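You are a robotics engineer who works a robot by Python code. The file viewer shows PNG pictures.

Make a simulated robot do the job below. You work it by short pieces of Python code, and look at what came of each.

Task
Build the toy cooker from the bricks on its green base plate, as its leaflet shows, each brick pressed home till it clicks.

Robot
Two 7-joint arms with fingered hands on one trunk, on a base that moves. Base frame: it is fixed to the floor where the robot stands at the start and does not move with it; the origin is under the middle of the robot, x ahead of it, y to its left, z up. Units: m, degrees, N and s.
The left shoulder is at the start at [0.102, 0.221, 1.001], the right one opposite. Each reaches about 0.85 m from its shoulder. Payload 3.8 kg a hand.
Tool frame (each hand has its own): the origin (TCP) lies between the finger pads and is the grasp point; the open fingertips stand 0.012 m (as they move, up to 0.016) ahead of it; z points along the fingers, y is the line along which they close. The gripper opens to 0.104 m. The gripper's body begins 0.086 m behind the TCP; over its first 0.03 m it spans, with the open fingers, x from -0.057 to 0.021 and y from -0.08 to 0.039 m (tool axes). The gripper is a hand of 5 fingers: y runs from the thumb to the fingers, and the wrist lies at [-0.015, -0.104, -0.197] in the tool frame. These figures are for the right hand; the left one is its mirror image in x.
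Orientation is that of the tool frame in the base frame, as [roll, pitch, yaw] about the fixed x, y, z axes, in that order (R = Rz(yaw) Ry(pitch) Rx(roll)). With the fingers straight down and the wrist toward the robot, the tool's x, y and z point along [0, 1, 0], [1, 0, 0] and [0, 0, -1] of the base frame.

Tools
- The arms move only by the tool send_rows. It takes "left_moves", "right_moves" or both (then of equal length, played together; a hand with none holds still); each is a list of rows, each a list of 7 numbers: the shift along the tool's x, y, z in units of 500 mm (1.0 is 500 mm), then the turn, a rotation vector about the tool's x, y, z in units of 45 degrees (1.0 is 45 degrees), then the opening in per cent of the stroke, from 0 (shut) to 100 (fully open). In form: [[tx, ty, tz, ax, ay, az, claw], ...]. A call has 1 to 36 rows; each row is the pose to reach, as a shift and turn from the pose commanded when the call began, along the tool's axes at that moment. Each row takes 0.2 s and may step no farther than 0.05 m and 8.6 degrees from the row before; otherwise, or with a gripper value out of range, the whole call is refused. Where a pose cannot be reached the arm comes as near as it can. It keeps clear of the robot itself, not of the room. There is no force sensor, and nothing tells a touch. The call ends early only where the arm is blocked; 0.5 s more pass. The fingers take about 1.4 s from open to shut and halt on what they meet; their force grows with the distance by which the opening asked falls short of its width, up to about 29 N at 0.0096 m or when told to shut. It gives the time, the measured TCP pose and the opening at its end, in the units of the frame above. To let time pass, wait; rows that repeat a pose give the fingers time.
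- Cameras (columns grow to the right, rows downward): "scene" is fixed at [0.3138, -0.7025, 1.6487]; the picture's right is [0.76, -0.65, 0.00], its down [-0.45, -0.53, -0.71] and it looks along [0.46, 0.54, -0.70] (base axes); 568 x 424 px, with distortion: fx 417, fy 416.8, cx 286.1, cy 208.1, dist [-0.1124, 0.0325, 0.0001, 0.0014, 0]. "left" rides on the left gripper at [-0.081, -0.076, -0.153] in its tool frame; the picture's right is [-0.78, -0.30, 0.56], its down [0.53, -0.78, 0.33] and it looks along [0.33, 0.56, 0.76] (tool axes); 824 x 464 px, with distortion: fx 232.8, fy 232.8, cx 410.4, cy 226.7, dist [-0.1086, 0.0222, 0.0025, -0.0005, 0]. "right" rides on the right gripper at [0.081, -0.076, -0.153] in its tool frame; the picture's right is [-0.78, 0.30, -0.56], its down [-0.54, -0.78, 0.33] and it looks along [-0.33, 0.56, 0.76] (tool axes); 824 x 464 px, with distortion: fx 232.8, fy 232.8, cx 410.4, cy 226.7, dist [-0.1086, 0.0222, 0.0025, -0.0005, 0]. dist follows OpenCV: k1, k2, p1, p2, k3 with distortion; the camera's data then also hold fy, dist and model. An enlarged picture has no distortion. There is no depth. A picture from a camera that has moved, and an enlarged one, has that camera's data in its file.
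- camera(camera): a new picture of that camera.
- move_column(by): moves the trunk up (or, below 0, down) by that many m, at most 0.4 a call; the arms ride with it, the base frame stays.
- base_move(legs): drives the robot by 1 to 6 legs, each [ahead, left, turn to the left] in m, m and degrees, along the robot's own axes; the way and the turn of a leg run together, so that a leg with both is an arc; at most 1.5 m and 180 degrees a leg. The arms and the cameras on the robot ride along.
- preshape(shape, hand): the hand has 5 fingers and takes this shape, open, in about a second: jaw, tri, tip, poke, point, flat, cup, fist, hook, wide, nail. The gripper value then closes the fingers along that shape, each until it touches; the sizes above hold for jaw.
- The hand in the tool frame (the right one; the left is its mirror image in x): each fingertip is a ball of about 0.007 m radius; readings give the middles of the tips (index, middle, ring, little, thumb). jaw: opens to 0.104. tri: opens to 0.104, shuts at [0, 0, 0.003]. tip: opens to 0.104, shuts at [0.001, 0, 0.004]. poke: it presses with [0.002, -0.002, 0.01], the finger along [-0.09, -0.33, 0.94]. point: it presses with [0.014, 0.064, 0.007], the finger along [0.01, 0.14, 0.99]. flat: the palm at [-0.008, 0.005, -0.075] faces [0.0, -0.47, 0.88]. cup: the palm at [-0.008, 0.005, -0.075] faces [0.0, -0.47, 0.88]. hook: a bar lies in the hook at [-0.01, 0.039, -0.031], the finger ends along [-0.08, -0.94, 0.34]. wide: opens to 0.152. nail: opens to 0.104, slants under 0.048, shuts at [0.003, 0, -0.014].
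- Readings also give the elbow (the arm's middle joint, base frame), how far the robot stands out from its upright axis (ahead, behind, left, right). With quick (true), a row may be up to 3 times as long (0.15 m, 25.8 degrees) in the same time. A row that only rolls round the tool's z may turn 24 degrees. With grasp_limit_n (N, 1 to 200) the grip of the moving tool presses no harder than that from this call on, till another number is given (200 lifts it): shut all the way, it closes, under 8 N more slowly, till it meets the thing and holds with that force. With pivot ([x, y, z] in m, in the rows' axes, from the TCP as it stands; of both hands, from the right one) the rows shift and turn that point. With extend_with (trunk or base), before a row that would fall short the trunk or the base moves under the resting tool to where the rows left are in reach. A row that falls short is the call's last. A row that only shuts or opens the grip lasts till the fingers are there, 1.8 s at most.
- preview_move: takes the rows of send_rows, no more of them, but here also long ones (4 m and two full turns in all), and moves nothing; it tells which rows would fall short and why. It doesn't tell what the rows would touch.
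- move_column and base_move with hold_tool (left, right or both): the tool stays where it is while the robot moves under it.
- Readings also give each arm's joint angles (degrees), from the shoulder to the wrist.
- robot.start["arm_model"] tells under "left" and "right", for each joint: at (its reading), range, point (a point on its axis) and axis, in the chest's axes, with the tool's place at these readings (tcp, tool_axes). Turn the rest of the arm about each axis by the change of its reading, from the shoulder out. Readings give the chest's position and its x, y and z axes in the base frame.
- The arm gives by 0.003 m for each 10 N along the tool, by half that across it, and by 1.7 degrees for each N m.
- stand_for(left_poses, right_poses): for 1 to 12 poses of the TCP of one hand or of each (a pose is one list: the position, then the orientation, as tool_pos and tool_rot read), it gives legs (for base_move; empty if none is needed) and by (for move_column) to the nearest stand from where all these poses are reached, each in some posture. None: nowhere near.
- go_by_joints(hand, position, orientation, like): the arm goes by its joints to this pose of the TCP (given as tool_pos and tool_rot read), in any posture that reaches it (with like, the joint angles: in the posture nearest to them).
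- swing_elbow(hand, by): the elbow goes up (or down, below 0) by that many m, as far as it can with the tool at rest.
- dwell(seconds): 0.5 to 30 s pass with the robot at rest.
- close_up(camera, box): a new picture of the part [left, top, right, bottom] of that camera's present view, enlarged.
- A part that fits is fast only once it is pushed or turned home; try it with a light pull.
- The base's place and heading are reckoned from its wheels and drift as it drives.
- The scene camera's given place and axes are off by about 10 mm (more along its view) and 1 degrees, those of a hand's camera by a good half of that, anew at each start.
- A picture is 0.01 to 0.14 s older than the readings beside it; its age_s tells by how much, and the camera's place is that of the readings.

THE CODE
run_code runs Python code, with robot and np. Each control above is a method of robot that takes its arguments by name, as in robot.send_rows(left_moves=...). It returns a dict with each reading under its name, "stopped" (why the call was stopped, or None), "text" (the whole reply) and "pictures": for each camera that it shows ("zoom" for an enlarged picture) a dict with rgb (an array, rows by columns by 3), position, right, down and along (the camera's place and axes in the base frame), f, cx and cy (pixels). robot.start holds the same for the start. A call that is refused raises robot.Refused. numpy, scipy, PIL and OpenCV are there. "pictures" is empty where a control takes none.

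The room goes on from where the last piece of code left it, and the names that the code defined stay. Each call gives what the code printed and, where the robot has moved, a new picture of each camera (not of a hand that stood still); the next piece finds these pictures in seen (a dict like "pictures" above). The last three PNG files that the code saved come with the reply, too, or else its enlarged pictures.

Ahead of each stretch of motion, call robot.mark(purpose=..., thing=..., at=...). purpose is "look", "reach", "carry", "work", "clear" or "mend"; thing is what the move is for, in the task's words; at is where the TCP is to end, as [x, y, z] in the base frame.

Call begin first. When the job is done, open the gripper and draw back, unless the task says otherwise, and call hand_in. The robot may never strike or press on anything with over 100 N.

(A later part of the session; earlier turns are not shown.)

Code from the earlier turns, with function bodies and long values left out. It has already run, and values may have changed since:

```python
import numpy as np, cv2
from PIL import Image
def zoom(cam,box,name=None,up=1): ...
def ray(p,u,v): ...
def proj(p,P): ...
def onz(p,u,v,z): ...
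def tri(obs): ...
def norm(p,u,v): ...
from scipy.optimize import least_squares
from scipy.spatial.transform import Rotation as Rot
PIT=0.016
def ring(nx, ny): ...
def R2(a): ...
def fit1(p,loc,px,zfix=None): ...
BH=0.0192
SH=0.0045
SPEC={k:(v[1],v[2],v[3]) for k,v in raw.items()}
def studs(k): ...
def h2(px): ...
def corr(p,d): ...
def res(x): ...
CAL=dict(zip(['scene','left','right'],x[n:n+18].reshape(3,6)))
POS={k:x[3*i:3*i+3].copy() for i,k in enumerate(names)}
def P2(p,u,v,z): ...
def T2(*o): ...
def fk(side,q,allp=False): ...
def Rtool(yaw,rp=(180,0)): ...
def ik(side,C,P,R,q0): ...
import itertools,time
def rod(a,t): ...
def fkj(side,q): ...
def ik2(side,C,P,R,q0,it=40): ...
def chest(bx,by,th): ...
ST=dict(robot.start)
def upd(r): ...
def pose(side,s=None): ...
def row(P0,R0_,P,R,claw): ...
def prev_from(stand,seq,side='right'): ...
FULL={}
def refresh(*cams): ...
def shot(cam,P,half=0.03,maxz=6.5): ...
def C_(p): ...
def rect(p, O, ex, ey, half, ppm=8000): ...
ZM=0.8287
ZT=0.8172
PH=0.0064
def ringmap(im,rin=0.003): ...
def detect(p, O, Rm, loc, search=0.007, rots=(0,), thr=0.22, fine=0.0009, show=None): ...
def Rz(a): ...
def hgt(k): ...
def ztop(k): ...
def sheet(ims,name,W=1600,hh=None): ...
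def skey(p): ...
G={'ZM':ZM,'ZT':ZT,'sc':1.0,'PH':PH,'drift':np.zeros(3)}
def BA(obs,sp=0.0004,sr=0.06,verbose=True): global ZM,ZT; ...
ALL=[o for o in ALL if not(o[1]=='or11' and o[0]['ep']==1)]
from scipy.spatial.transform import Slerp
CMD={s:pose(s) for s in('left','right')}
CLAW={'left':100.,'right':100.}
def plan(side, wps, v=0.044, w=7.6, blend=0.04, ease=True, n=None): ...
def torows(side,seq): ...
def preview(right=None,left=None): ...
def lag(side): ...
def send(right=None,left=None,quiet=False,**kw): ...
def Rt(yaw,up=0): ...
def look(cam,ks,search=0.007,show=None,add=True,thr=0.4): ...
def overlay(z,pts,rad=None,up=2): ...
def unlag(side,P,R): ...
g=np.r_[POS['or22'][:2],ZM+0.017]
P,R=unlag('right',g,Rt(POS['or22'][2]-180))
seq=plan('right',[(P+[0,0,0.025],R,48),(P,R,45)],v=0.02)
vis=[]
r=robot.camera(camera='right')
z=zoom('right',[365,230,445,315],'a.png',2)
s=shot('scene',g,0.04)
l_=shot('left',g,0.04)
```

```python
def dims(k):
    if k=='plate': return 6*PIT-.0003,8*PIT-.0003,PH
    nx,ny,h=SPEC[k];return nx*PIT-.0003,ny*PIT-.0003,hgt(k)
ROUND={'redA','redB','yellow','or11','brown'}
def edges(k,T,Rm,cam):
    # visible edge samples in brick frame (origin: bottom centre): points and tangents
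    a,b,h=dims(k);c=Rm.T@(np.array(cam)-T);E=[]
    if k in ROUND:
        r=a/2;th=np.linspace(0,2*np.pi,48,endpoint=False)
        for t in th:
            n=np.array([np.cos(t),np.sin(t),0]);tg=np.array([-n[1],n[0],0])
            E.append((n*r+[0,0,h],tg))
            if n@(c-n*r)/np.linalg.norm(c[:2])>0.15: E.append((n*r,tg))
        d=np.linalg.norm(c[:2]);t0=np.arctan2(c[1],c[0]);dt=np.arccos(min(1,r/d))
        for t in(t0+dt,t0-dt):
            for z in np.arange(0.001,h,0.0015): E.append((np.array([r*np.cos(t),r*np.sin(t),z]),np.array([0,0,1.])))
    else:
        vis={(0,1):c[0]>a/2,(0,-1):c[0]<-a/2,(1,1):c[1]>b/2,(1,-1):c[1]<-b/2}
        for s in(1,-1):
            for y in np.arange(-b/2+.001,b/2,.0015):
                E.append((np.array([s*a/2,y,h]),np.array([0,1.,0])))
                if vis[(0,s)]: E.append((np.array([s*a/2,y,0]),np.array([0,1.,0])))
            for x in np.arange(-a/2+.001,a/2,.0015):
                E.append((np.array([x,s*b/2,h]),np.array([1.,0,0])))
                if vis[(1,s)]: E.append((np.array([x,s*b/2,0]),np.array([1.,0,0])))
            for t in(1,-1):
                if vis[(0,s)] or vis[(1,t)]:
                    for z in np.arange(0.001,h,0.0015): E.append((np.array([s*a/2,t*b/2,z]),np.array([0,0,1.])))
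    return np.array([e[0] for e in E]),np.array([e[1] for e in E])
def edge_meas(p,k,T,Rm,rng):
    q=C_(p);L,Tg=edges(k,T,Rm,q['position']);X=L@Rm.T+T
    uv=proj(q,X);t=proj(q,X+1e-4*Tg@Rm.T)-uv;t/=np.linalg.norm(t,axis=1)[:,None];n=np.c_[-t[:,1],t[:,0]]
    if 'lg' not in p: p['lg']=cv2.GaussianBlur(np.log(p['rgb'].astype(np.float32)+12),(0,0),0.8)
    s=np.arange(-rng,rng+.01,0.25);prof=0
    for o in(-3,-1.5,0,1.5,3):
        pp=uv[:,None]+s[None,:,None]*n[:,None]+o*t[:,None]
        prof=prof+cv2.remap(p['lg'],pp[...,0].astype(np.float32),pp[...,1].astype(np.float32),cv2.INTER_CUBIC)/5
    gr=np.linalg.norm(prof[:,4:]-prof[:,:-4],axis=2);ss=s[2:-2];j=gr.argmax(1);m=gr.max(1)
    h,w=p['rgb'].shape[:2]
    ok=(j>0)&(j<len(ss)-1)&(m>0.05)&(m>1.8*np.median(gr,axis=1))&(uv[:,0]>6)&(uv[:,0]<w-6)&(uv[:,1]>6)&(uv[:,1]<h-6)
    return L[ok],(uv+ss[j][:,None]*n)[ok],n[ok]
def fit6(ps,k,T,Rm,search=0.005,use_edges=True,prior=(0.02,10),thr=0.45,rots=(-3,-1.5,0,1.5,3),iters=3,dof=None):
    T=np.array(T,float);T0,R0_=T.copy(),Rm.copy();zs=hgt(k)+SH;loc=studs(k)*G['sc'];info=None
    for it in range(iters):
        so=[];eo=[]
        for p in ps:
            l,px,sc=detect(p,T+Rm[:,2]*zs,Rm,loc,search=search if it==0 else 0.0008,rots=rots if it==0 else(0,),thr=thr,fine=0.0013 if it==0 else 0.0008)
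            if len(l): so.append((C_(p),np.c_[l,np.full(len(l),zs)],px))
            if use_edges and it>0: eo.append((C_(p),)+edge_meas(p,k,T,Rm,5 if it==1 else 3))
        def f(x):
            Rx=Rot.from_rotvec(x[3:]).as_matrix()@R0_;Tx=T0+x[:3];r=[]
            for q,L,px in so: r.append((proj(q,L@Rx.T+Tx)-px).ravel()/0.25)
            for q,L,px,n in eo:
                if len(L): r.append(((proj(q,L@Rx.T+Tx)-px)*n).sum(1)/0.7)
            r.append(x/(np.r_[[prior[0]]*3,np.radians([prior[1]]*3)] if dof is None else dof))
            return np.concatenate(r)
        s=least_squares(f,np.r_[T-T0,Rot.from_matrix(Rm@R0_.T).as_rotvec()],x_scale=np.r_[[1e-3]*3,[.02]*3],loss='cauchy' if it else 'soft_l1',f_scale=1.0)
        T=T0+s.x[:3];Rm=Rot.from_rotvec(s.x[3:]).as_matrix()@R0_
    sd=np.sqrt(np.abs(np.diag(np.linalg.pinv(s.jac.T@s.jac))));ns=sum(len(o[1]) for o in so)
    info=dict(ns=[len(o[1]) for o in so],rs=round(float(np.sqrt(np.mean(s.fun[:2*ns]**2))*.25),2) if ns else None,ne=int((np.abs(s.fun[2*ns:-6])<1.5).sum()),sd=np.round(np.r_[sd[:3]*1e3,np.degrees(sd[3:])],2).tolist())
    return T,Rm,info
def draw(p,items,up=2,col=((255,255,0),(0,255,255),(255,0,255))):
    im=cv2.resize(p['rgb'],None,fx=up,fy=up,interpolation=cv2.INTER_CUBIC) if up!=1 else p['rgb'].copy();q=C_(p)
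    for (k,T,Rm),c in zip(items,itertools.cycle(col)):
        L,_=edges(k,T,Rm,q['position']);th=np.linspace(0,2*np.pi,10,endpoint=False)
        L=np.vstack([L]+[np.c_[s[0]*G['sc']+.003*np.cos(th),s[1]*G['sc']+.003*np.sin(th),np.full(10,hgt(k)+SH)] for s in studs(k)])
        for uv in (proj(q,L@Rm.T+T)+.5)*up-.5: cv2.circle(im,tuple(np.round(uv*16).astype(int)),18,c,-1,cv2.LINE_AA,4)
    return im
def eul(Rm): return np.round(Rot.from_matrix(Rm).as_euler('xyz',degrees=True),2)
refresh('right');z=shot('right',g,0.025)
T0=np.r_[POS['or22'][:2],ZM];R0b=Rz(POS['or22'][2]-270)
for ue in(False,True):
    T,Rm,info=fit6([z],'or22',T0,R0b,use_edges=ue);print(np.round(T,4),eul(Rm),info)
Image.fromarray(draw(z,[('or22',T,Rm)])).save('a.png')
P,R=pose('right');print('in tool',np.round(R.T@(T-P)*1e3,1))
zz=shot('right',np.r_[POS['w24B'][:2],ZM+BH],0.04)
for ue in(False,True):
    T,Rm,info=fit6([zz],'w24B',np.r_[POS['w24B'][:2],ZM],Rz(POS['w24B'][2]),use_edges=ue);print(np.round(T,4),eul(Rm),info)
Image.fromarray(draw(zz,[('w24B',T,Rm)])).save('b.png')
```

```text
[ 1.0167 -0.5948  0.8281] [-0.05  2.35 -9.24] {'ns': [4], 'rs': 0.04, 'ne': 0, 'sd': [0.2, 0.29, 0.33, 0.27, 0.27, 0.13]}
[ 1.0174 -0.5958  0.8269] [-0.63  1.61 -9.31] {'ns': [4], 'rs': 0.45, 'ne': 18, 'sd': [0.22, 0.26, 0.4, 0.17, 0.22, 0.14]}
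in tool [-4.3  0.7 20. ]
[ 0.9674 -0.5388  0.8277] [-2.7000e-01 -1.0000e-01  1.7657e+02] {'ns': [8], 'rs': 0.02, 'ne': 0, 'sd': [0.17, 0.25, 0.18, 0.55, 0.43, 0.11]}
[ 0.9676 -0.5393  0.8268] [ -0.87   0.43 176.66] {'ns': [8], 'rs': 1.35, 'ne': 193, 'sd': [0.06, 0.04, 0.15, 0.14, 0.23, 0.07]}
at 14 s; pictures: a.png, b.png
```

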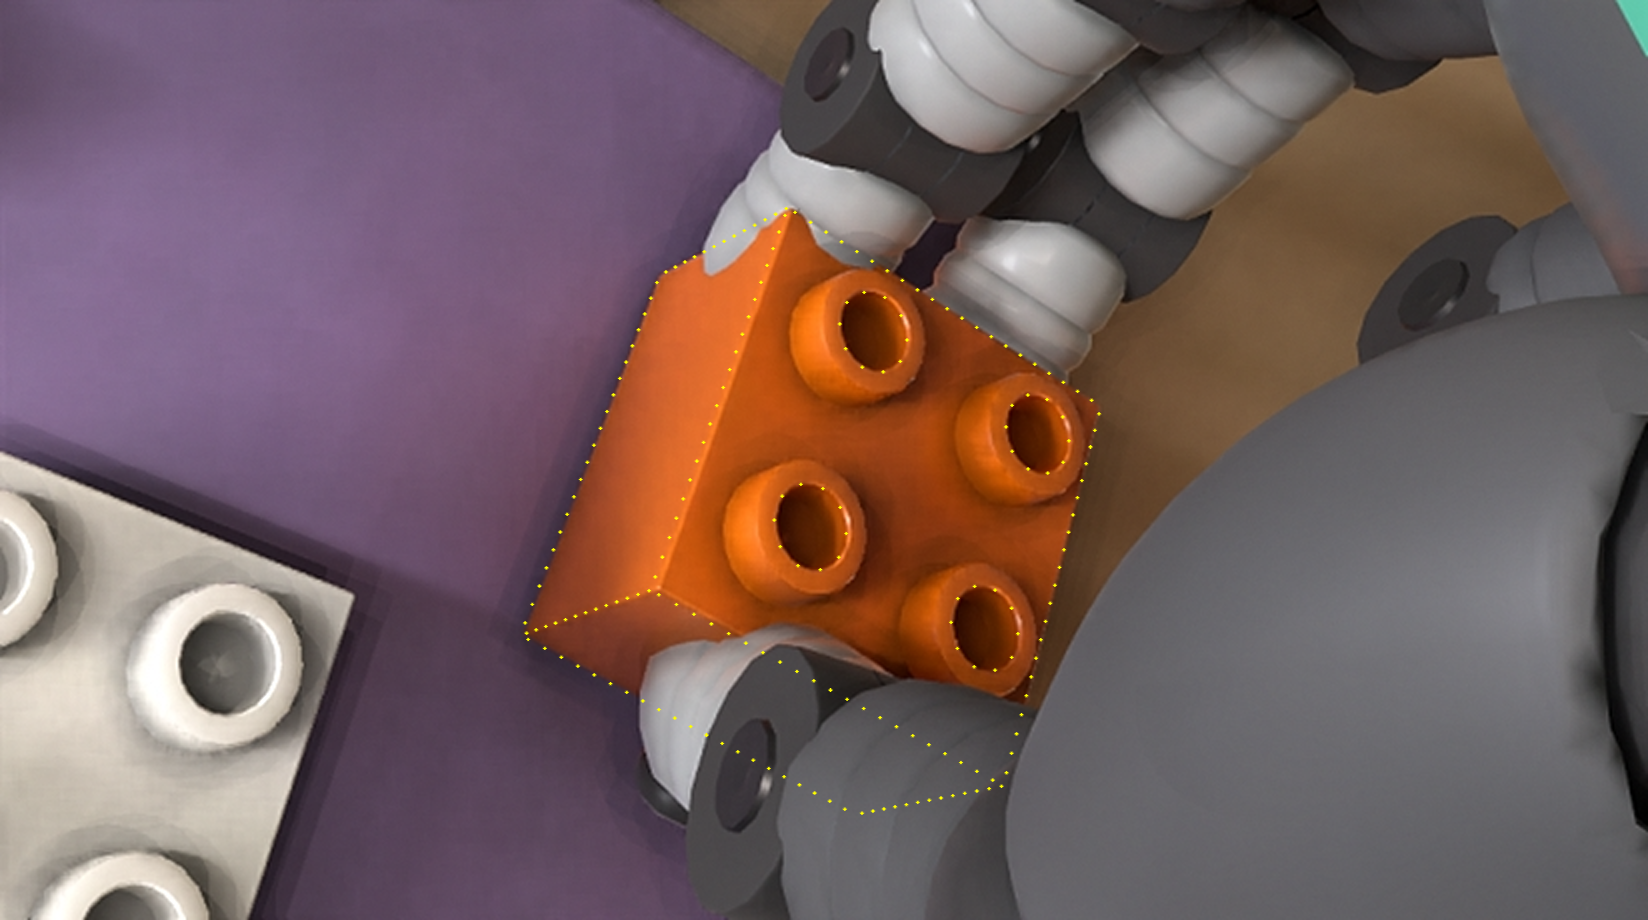

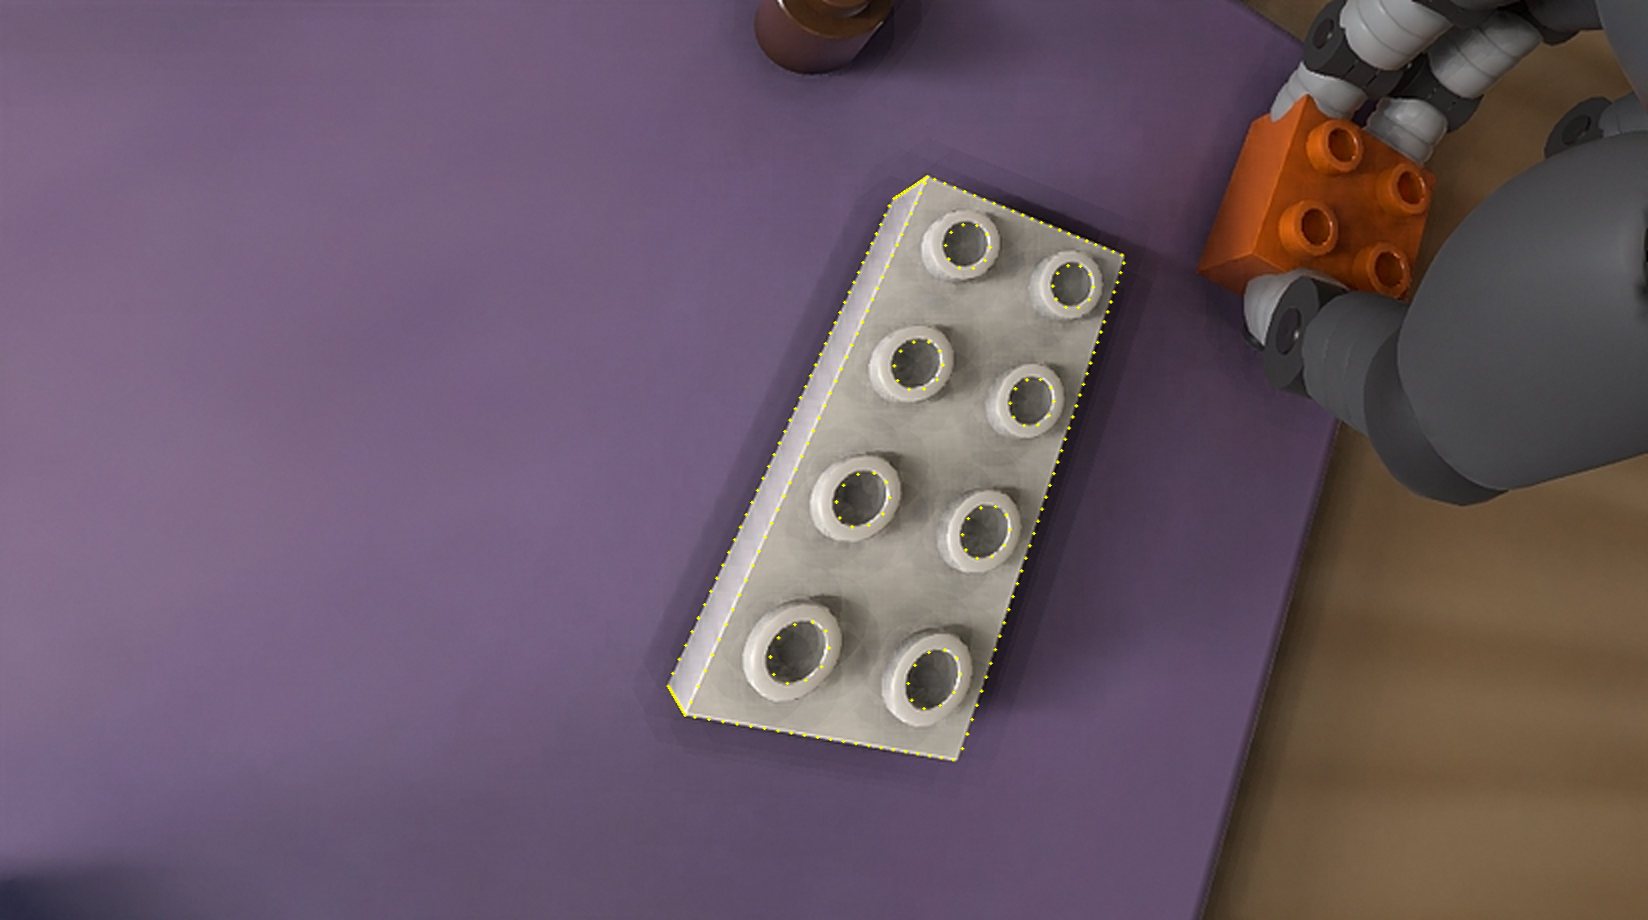

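```python
data=[]
for p,k,T0,R0b in ((z,'or22',np.r_[POS['or22'][:2],ZM],Rz(POS['or22'][2]-270)),(zz,'w24B',np.r_[POS['w24B'][:2],ZM],Rz(POS['w24B'][2]))):
    T,Rm,info=fit6([p],k,T0,R0b,use_edges=False);data.append((p,k,T,Rm,edge_meas(p,k,T,Rm,7)))
for k in ('w24A',):
    p=shot('right',np.r_[POS[k][:2],ZM+BH],0.04);T,Rm,info=fit6([p],k,np.r_[POS[k][:2],ZM],Rz(POS[k][2]),use_edges=False);data.append((p,k,T,Rm,edge_meas(p,k,T,Rm,7)));print(T,eul(Rm),info)
def f(x):
    r=[]
    for p,k,T,Rm,(L,px,n) in data:
        a,b,h=dims(k);L2=L*[(a+x[0])/a,(b+x[0])/b,(h+x[1])/h]+[0,0,-x[1]-x[2]]
        r.append(((proj(C_(p),L2@Rm.T+T)-px)*n).sum(1))
    return np.concatenate(r)
s=least_squares(f,[0,0,0],x_scale=1e-3,loss='cauchy',f_scale=0.4);print(s.x*1e3,np.median(np.abs(s.fun)),G)
```

```text
[ 1.03207042 -0.42487565  0.82765937] [ 4.000e-02  4.000e-02 -1.593e+02] {'ns': [8], 'rs': 0.03, 'ne': 0, 'sd': [0.19, 0.23, 0.29, 0.28, 0.19, 0.07]}
[-0.406589   -0.43937827 -0.39407366] 0.39355807158881306 {'ZM': np.float64(0.8286263296154349), 'ZT': np.float64(0.8164597731452564), 'sc': np.float64(0.9977821286296136), 'PH': np.float64(0.006364627848591846), 'drift': array([-0.00554365,  0.00192813, -0.45722564])}
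at 14 s; pictures: 147_zoom.png
```

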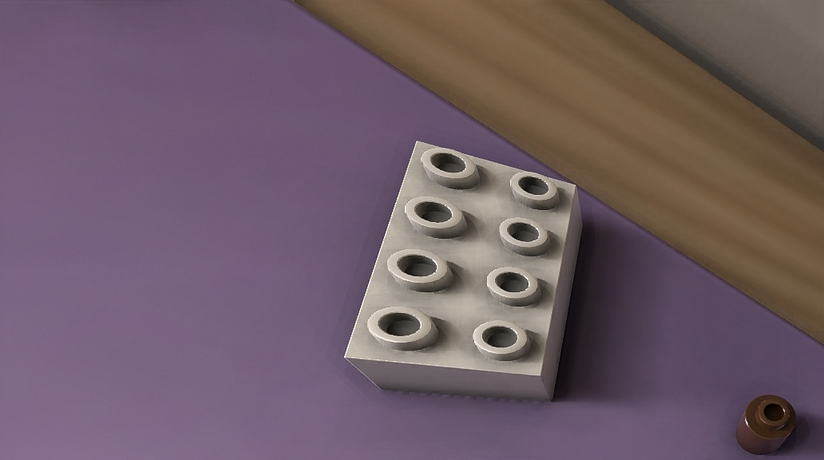

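```python
SH=0.0041;ZM+=0.0004;ZT+=0.0004;G['ZM']=ZM;G['ZT']=ZT
def dims(k):
    if k=='plate': return 6*PIT-.0007,8*PIT-.0007,PH
    nx,ny,h=SPEC[k];return nx*PIT-.0007,ny*PIT-.0007,hgt(k)
PL=[np.r_[POS['plate'][:2],ZT],Rz(POS['plate'][2])]
def slot(i,j,lev,PLx=None):
    T,Rm=PLx or PL
    return T+Rm@np.array([(j-2.5)*PIT,(3.5-i)*PIT,PH+lev*BH])
GOAL={'or22':(3.5,3.5,0)}
def carry(side,Pend,Rend,lift=0.06,zmid=0.965,claw=None,yawmid=None,app=0.035):
    P0,R0_=CMD[side];c=CLAW[side] if claw is None else claw
    sl=Slerp([0,1],Rot.from_matrix([R0_,Rend]))
    return [(P0+[0,0,lift],R0_,c),([0.80,-0.17,zmid],Rt(yawmid or 100),c),([0.775,0.02,zmid],Rt(yawmid or 100),c),(np.array(Pend)+[0,0,app],Rend,c),(Pend,Rend,c)]
hov=slot(*GOAL['or22'])+[0,0.003,0.018+0.014]
seq=plan('right',carry('right',hov,Rt(89.3)));print(len(seq),preview(right=seq))
print(np.round([s[0] for s in seq],3))
```

```text
24 every row is in reach
right fingertips at the last pose, as now bent (base frame): [[0.767, 0.267, 0.85], [0.767, 0.248, 0.851], [0.742, 0.234, 0.915], [0.742, 0.223, 0.921], [0.733, 0.259, 0.852]]
[[ 1.018 -0.593  0.872]
 [ 1.008 -0.575  0.906]
 [ 0.989 -0.537  0.913]
 [ 0.969 -0.498  0.919]
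 [ 0.949 -0.46   0.924]
 [ 0.93  -0.422  0.93 ]
 [ 0.91  -0.383  0.935]
 [ 0.89  -0.345  0.94 ]
 [ 0.87  -0.307  0.946]
 [ 0.851 -0.268  0.951]
 [ 0.831 -0.23   0.957]
 [ 0.811 -0.191  0.962]
 [ 0.798 -0.15   0.965]
 [ 0.792 -0.107  0.965]
 [ 0.786 -0.064  0.965]
 [ 0.78  -0.021  0.965]
 [ 0.775  0.022  0.962]
 [ 0.77   0.064  0.951]
 [ 0.766  0.105  0.938]
 [ 0.761  0.147  0.925]
 [ 0.757  0.188  0.913]
 [ 0.752  0.229  0.9  ]
 [ 0.749  0.259  0.873]
 [ 0.749  0.259  0.855]]
at 14 s; pictures: scene
```

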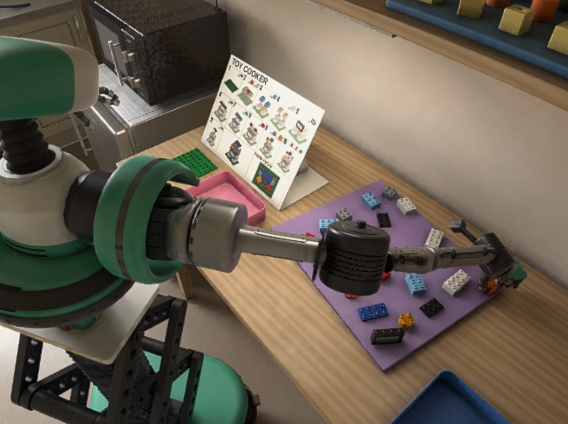

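```python
robot.mark(purpose='carry',thing='orange 2x2 brick',at=(hov-[0,0,0.014]).tolist())
r=send(right=seq);print(r['right_fingertips'])
refresh('right','left')
P,R=pose('right')
zb=shot('right',P,0.025);zp=shot('right',PL[0],0.07);zl=shot('left',PL[0]+[0,0,0.015],0.06)
T,Rm,info=fit6([zb],'or22',P+R@[-0.003,0,0.019],R@Rt(90).T,use_edges=False);print(np.round(T,4),eul(Rm),info,'in tool',np.round(R.T@(T-P)*1e3,1))
Tp,Rp,info=fit6([zp],'plate',*PL,use_edges=False,rots=(-1,0,1));print(np.round(Tp,4),eul(Rp),info)
Tp2,Rp2,info=fit6([zl],'plate',*PL,use_edges=False,rots=(-1,0,1));print(np.round(Tp2,4),eul(Rp2),info)
Image.fromarray(draw(zp,[('or22',T,Rm),('plate',Tp,Rp)])).save('a.png')
Image.fromarray(draw(zl,[('or22',T,Rm)])).save('b.png')
```

```text
right t 19.5 pos [0.7499, 0.2576, 0.8567] [180.0, 0.1, 89.3] w 0.019 lag [ 0.8 -1.6  1.4] [-0.1  0.   0. ] q [77, 1, -86, 64, 34, -90, 98] elb [ 0.65 -0.08  1.09]
[[0.0088, 0.0168, 0.0056], [-0.0089, 0.0181, 0.0048], [-0.025, -0.0071, -0.0578], [-0.0363, -0.0076, -0.0647], [0.0003, -0.0191, 0.0025]]
[0.7473 0.2571 0.8386] [-0.01  3.17  0.55] {'ns': [4], 'rs': 0.06, 'ne': 0, 'sd': [0.26, 0.3, 0.39, 0.29, 0.29, 0.15]} in tool [-0.5 -2.6 18.1]
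[0.7325 0.2581 0.8172] [-0.13  0.12 -0.59] {'ns': [29], 'rs': 0.14, 'ne': 0, 'sd': [0.05, 0.06, 0.11, 0.12, 0.15, 0.04]}
[0.7321 0.2564 0.8172] [-0.11 -0.03 -0.82] {'ns': [43], 'rs': 0.18, 'ne': 0, 'sd': [0.13, 0.08, 0.08, 0.03, 0.04, 0.03]}
at 19 s; pictures: scene, right, a.png, b.png
```

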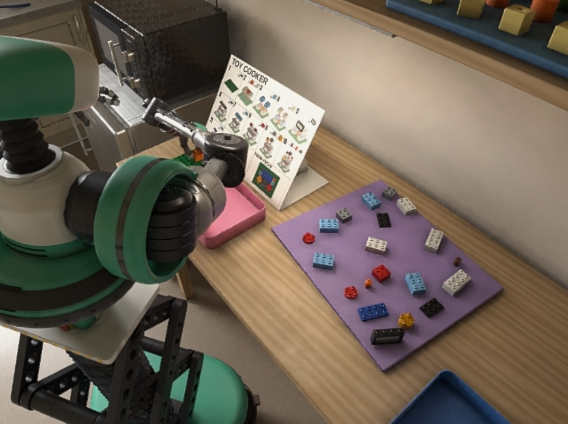

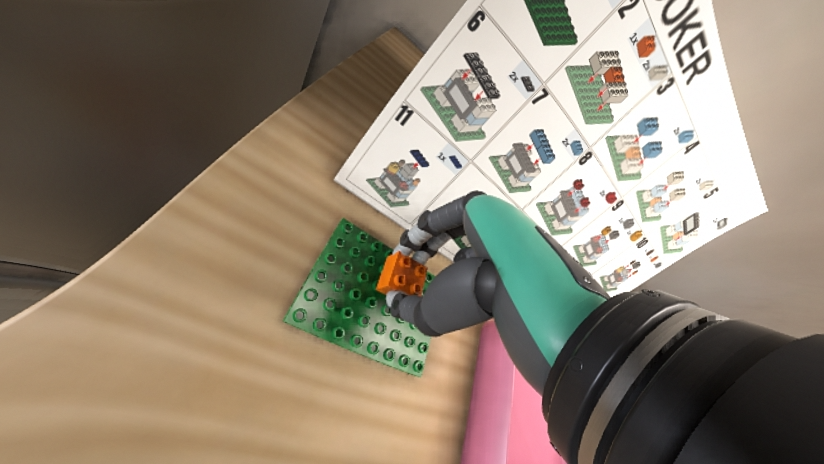

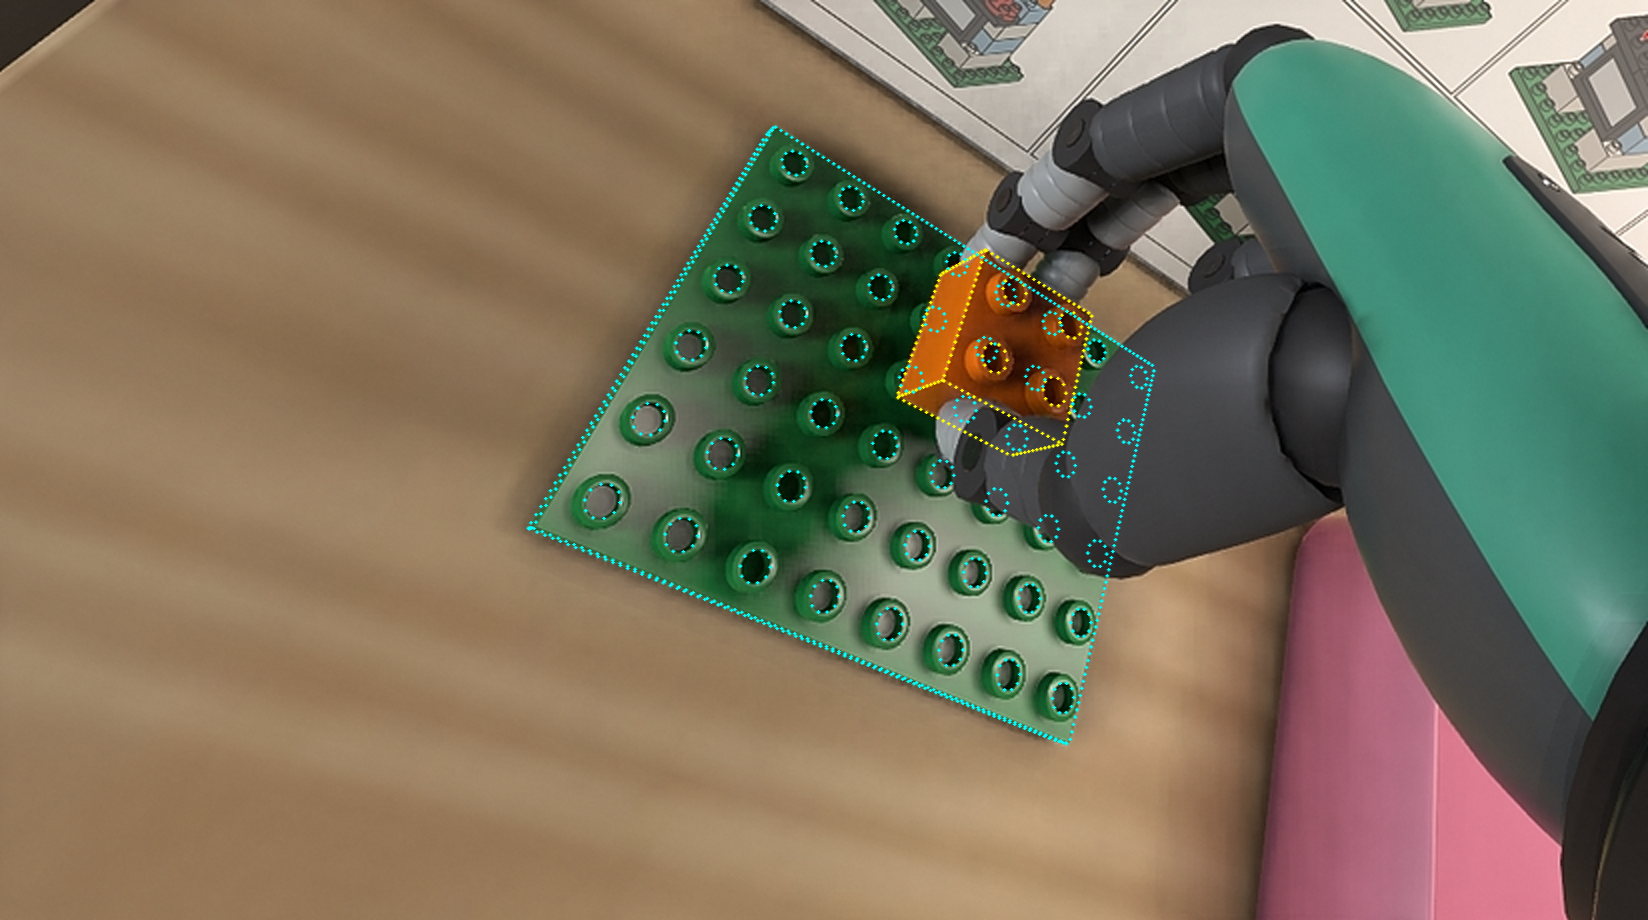

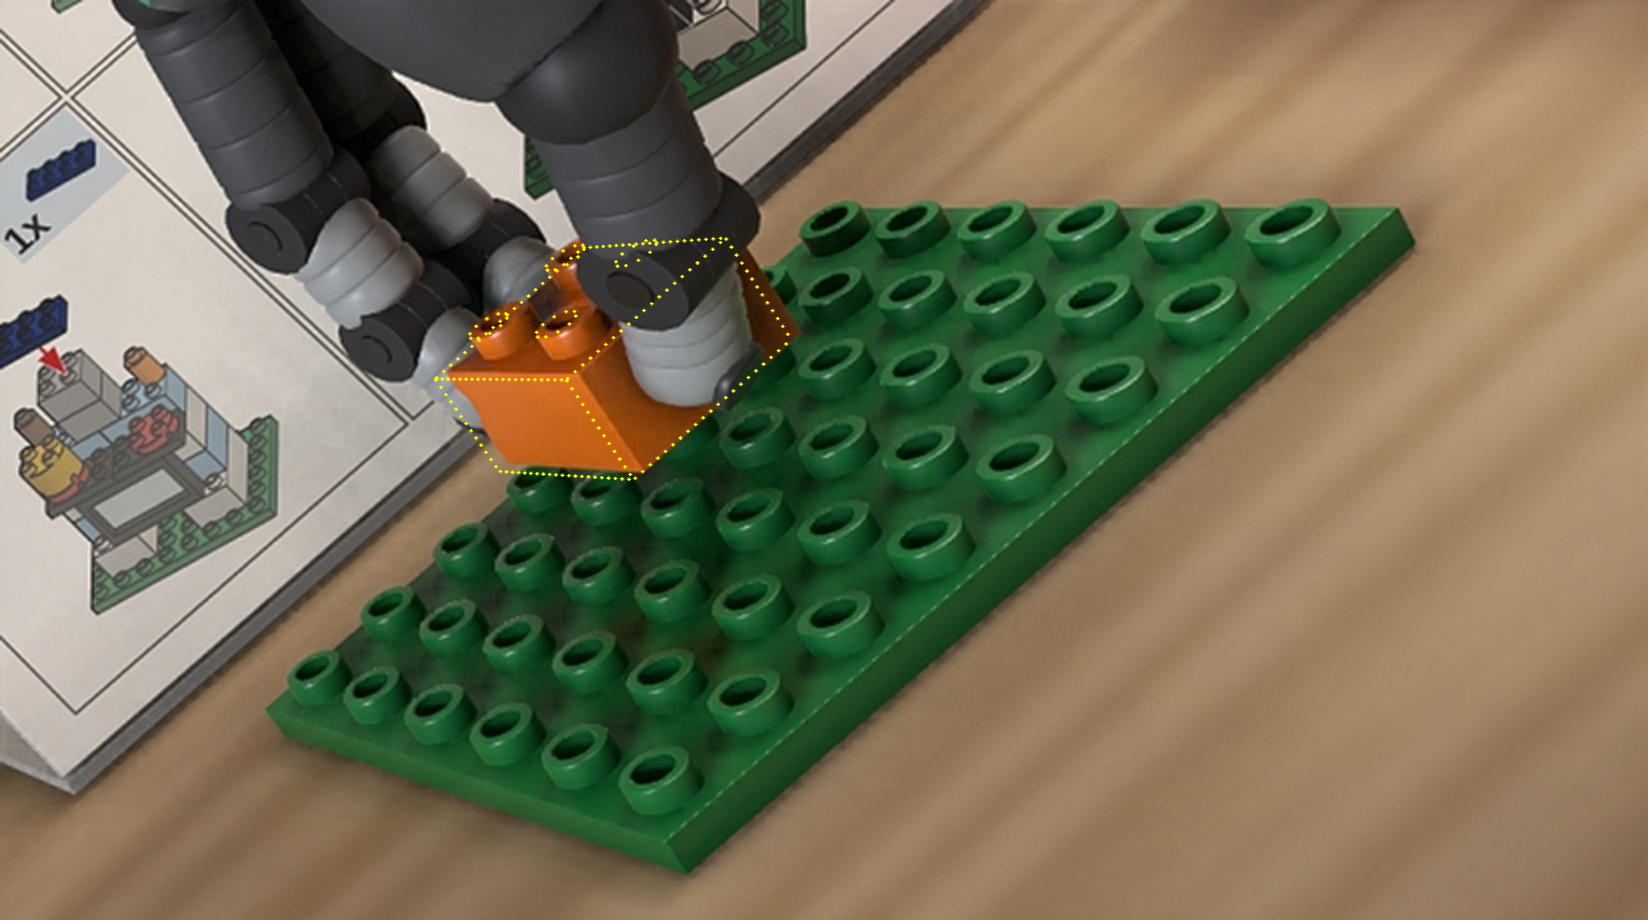

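```python
def C_(p):
    q=corr(p,CAL[p['cam']])
    if 'fix' in p:
        Rf,Tf=p['fix'];q['position']=Rf@q['position']+Tf
        for k in('right','down','along'): q[k]=Rf@q[k]
    return q
BUILT={}   # name -> (i,j,lev,yaw)
def bpose(k,g=None,PLx=None):
    i,j,lev,yw=g or BUILT[k];return slot(i,j,lev,PLx),(PLx or PL)[1]@Rz(yw)
def exposed():
    L={}
    cover=set()
    for k,(i,j,lev,yw) in BUILT.items():
        for s in studs(k)@R2(yw).T+[(j-2.5)*PIT,(3.5-i)*PIT]: cover.add((round(s[0]/PIT*2),round(s[1]/PIT*2),round(lev*3)))
    for k in['plate']+list(BUILT):
        if k=='plate': S=studs(k);top=0
        else:
            i,j,lev,yw=BUILT[k];S=studs(k)@R2(yw).T+[(j-2.5)*PIT,(3.5-i)*PIT];top=round((lev+SPEC[k][2])*3)
        for s in S:
            if (round(s[0]/PIT*2),round(s[1]/PIT*2),top) not in cover: L.setdefault(top,[]).append(s)
    return {t:np.array(v) for t,v in L.items()}
def fitbuild(p,T,Rm,search=0.005,only=None):
    EX=exposed();T0,R0_=np.array(T),Rm.copy();q=C_(p)
    for it in range(3):
        Ls=[];Px=[]
        for t,loc in EX.items():
            if (it==0 and t>0) or (only is not None and t not in only): continue
            zs=PH+t/3*BH*G['sc']+SH
            l,px,sc=detect(p,T+Rm[:,2]*zs,Rm,loc*G['sc'],search=search if it==0 else 0.0002,rots=(-2,-1,0,1,2) if it==0 else(0,),thr=0.5,fine=0.0012 if it==0 else 0.0008)
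            if len(l): Ls.append(np.c_[l,np.full(len(l),zs)]);Px.append(px)
        L=np.vstack(Ls);px=np.vstack(Px)
        def f(x): return np.r_[(proj(q,L@(Rot.from_rotvec(x[3:]).as_matrix()@R0_).T+T0+x[:3])-px).ravel()/0.2,x/np.r_[.01,.01,.003,np.radians([.5,.5,5])]]
        s=least_squares(f,np.r_[T-T0,Rot.from_matrix(Rm@R0_.T).as_rotvec()],x_scale=np.r_[[1e-3]*3,[.02]*3],loss='cauchy',f_scale=1.5)
        T=T0+s.x[:3];Rm=Rot.from_rotvec(s.x[3:]).as_matrix()@R0_
    e=np.linalg.norm(s.fun[:-6].reshape(-1,2),axis=1)*.2
    return T,Rm,(len(L),round(float(np.median(e)),2),int((e>1).sum()))
M={}
def measure(k,goal,guess=None,left=True,edges_=False,pic=True,search=0.005,rsearch=0.005):
    # pose of piece k relative to its slot, in plate axes
    refresh('right','left');P,R=pose('right')
    T,Rm=guess if guess is not None else (P+R@M['inh'][0],R@M['inh'][1])
    hmax=max([0]+[(g[2]+SPEC[n][2])*BH for n,g in BUILT.items()])
    zp=shot('right',PL[0]+[0,0,hmax*.3],0.066);Tp,Rp,i1=fitbuild(zp,*PL,search=rsearch)
    hb=max(dims(k)[:2])/2+0.008
    zb=shot('right',T+Rm[:,2]*hgt(k)*.7,hb);ps=[zb];i2=None
    if left:
        zl=shot('left',PL[0]+[0,0,0.01+hmax*.5],0.06);Tl,Rl,i2=fitbuild(zl,*M.get('PLL',PL),search=rsearch);M['PLL']=(Tl,Rl)
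        zl['fix']=(Rp@Rl.T,Tp-Rp@Rl.T@Tl)
    T,Rm,info=fit6([zb],k,T,Rm,use_edges=edges_,search=search)
    if left:
        T1,R1=T,Rm;T,Rm,info=fit6([zb,zl],k,T,Rm,use_edges=edges_,search=0.001,rots=(0,),iters=2)
    Tg,Rg=bpose(k,goal,(Tp,Rp));d=Rp.T@(T-Tg);a=np.degrees(Rot.from_matrix(Rp.T@Rm@Rg.T@Rp).as_rotvec())
    M.update(inh=(R.T@(T-P),R.T@Rm),T=T,Rm=Rm,Tg=Tg,Rg=Rg,Tp=Tp,Rp=Rp,d=d,a=a,zb=zb,zp=zp,k=k,goal=goal)
    PL[0]=np.r_[Tp[:2],ZT];PL[1]=Rz(eul(Rp)[2])
    print(k,'off mm',np.round(d*1e3,2),'deg',np.round(a,2),'| inhand',np.round(M['inh'][0]*1e3,1),info['ns'],info['rs'],'| plate',np.round(Tp,4),eul(Rp),i1,i2,('L',np.round(Tl,4),eul(Rl)) if left else '')
    if left: M['zl']=zl
    if pic: sheet([draw(zb,[(k,T,Rm)],1)]+([draw(zl,[(k,T,Rm)],1)] if left else []),'a.png',W=1700)
    return d,a
def aim(off,rot=(0,0,0)):
    # commanded tool pose that brings the measured piece to slot+off (plate axes)
    Rg=M['Rp']@Rot.from_rotvec(np.radians(rot)).as_matrix()@M['Rp'].T@M['Rg'];Tg=M['Tg']+M['Rp']@np.array(off)
    dR=Rg@M['Rm'].T;P,R=pose('right');Pc,Rc=CMD['right']
    return Pc+(Tg+dR@(P-M['T'])-P),dR@Rc
GOAL={'or22':(3.5,3.5,0,0)}
M['inh']=(R.T@(T-P),R.T@Rm)
measure('or22',GOAL['or22'])
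P1,R1=aim([0,0,0.006]);c=CLAW['right']
r=send(right=plan('right',[(P1,R1,c)],v=0.005,w=2))
measure('or22',GOAL['or22'])
```

```text
or22 off mm [-1.41 -0.79 15.16] deg [0.09 2.98 1.16] | inhand [-0.4 -2.8 17.9] [4] 0.02 | plate [0.7325 0.2582 0.8172] [-0.05  0.21 -0.58] (27, 0.1, 0) (43, 0.17, 0) ('L', array([0.7321, 0.2564, 0.8172]), array([-0.11, -0.03, -0.82]))
right t 20.4 pos [0.75, 0.2602, 0.847] [177.0, 0.4, 88.2] w 0.019 lag [0.4 0.2 0.8] [-0.35 -0.    0.06] q [76, 0, -88, 62, 32, -91, 101] elb [ 0.65 -0.08  1.08]
or22 off mm [-1.01  0.49  4.34] deg [ 0.05 -0.08 -0.08] | inhand [-1.7 -3.5 20.4] [4, 2] 0.6 | plate [0.7326 0.2581 0.8157] [-0.08  0.08 -0.63] (27, 0.13, 0) (38, 0.18, 0) ('L', array([0.7322, 0.2564, 0.8172]), array([-0.12, -0.04, -0.82]))
at 20 s; pictures: scene, right, a.png
```

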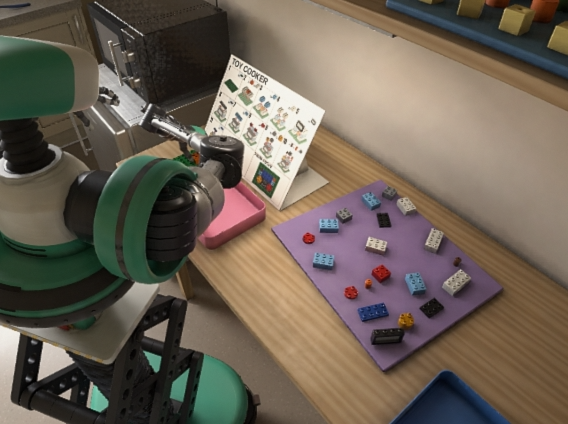

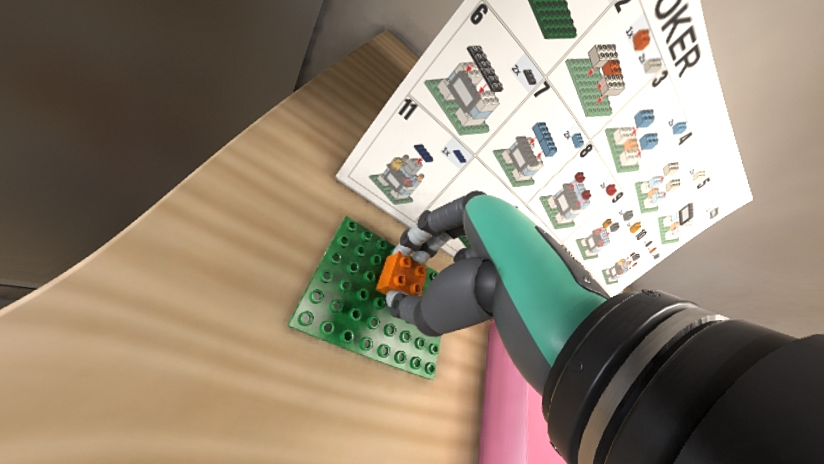

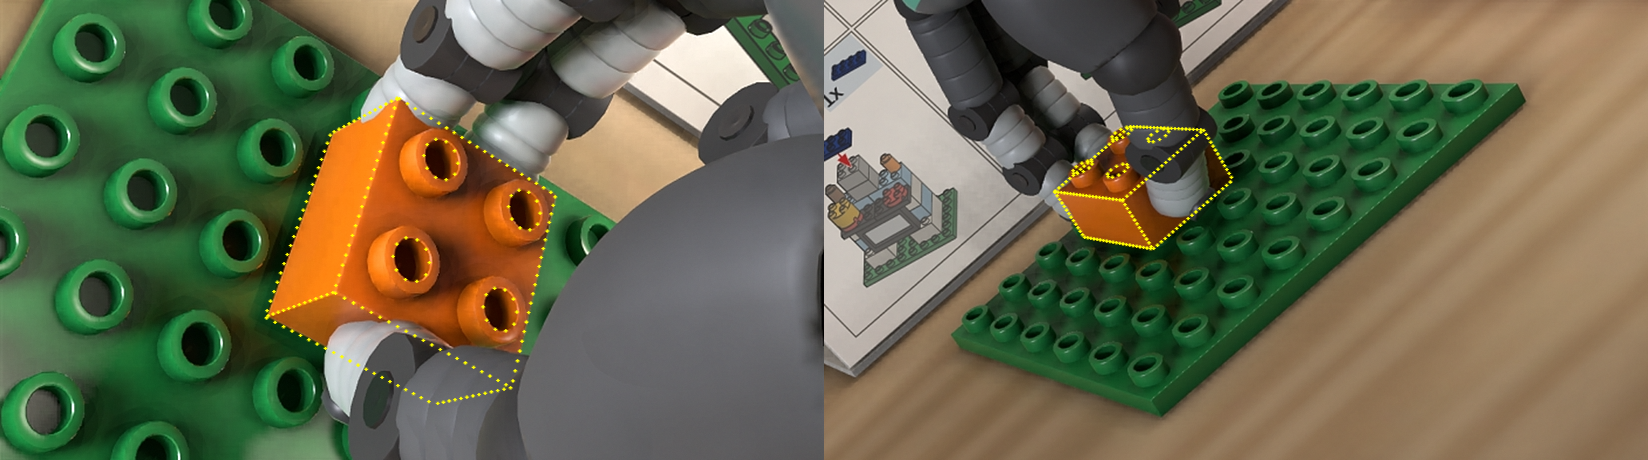

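```python
print(M['zb']['position'],M['zp']['position'],FULL['right']['position'],M['zb']['along'],M['zp']['along'],M['zb']['f'],M['zb'].get('age_s'))
measure('or22',GOAL['or22'],left=False)
print(M['zb']['position'],M['zp']['position'],M['zb']['along'])
measure('or22',GOAL['or22'])
T,Rm,info=fit6([M['zb']],'or22',M['T'],M['Rm'],use_edges=False)
print(T,eul(Rm),info)
Image.fromarray(draw(M['zl'],[('or22',T,Rm),('plate',M['Tp'],M['Rp'])],2)).save('b.png')
```

```text
[0.6684 0.3442 0.9932] [0.6684 0.3442 0.9932] [0.6684 0.3442 0.9932] [ 0.5836 -0.3576 -0.7291] [ 0.5836 -0.3576 -0.7291] 1282.5 0.042
or22 off mm [-0.9   0.36  4.13] deg [-0.08 -0.06 -0.09] | inhand [-1.8 -3.4 20.7] [4] 0.01 | plate [0.7326 0.2581 0.8157] [-0.08  0.08 -0.63] (27, 0.13, 0) None 
[0.6684 0.3442 0.9932] [0.6684 0.3442 0.9932] [ 0.5836 -0.3576 -0.7291]
or22 off mm [-0.98  0.45  4.24] deg [-0.05 -0.01 -0.1 ] | inhand [-1.7 -3.4 20.5] [4, 2] 0.48 | plate [0.7326 0.2581 0.8157] [-0.08  0.07 -0.63] (27, 0.13, 0) (38, 0.17, 0) ('L', array([0.7322, 0.2564, 0.8172]), array([-0.12, -0.04, -0.82]))
[0.74766218 0.25835092 0.82620669] [-0.16  0.03 -0.72] {'ns': [4], 'rs': 0.01, 'ne': 0, 'sd': [0.23, 0.26, 0.32, 0.25, 0.25, 0.12]}
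at 20 s; pictures: a.png, b.png
```

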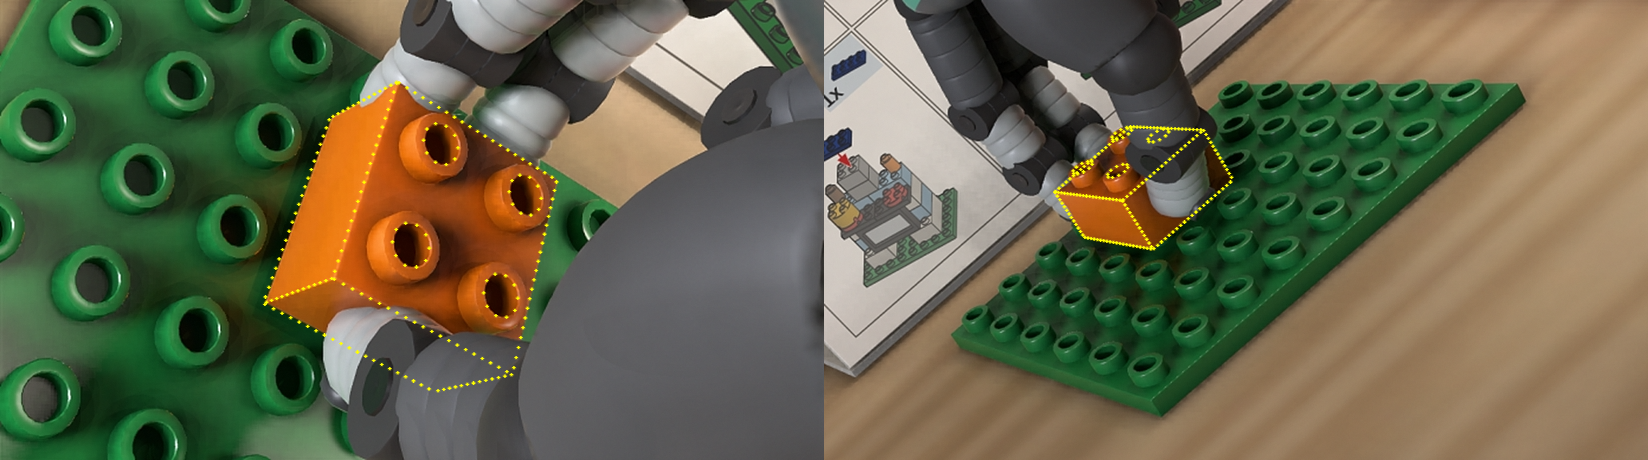

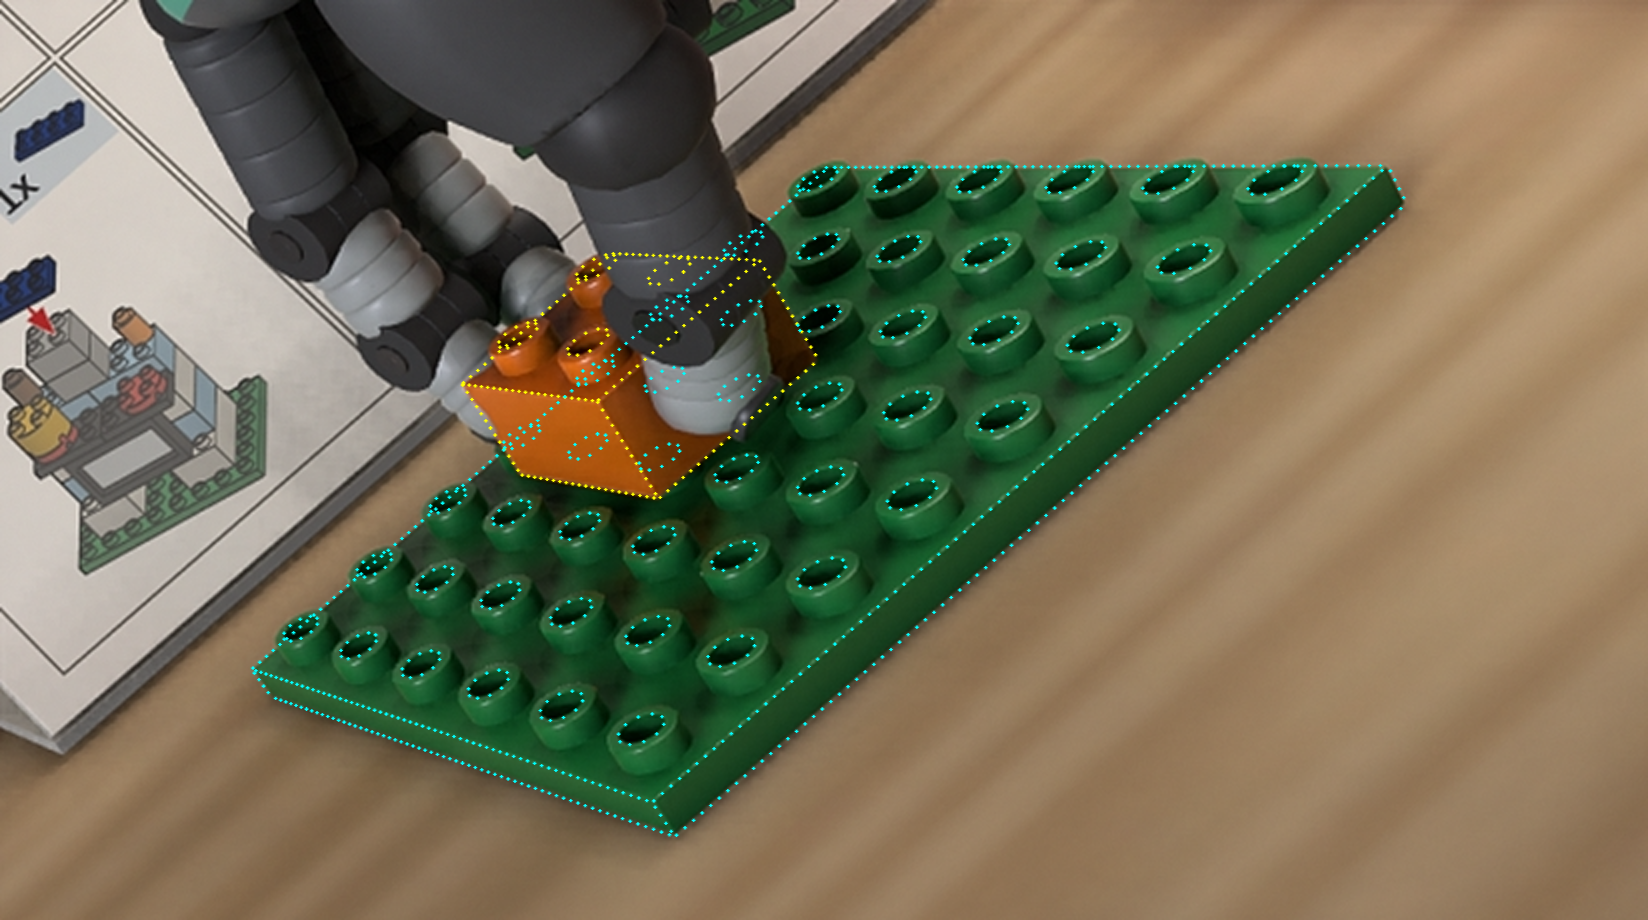

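```python
def incam():
    q=C_(M['zb']);Mc=np.array([q['right'],q['down'],q['along']]).T
    return Mc.T@(M['T']-q['position']),Mc.T@M['Rm']
print('incam',np.round(incam()[0]*1e3,2))
robot.mark(purpose='work',thing='orange 2x2 brick',at=aim([0,0,0])[0].tolist())
P1,R1=aim([0,0,0.0042]);P2_,R2_=aim([0,0,0.001]);c=CLAW['right']
r=send(right=[(P1,R1,c),((P1+P2_)/2,R1,c),(P2_,R2_,c)]);print(r['right_fingertips'])
measure('or22',GOAL['or22']);print('incam',np.round(incam()[0]*1e3,2))
```

```text
incam [-12.16  46.83 199.8 ]
right t 21.2 pos [0.7503, 0.2583, 0.8434] [176.8, 0.3, 88.1] w 0.019 lag [-0.3 -1.2  0.4] [-0.3  -0.22 -0.14] q [76, 0, -88, 62, 32, -90, 101] elb [ 0.65 -0.08  1.09]
[[0.0088, 0.0168, 0.0056], [-0.0087, 0.0182, 0.0038], [-0.025, -0.0071, -0.0578], [-0.0363, -0.0076, -0.0647], [0.0003, -0.0191, 0.0025]]
or22 off mm [-0.34  0.    3.52] deg [-0.49  0.22 -0.07] | inhand [-0.1 -3.2 18. ] [4, 1] 0.33 | plate [0.7324 0.2583 0.8154] [-0.09  0.17 -0.55] (29, 0.13, 0) (38, 0.2, 0) ('L', array([0.7339, 0.2556, 0.8169]), array([-0.11, -0.15, -0.61]))
incam [-11.55  46.77 199.48]
at 21 s; pictures: scene, a.png
```

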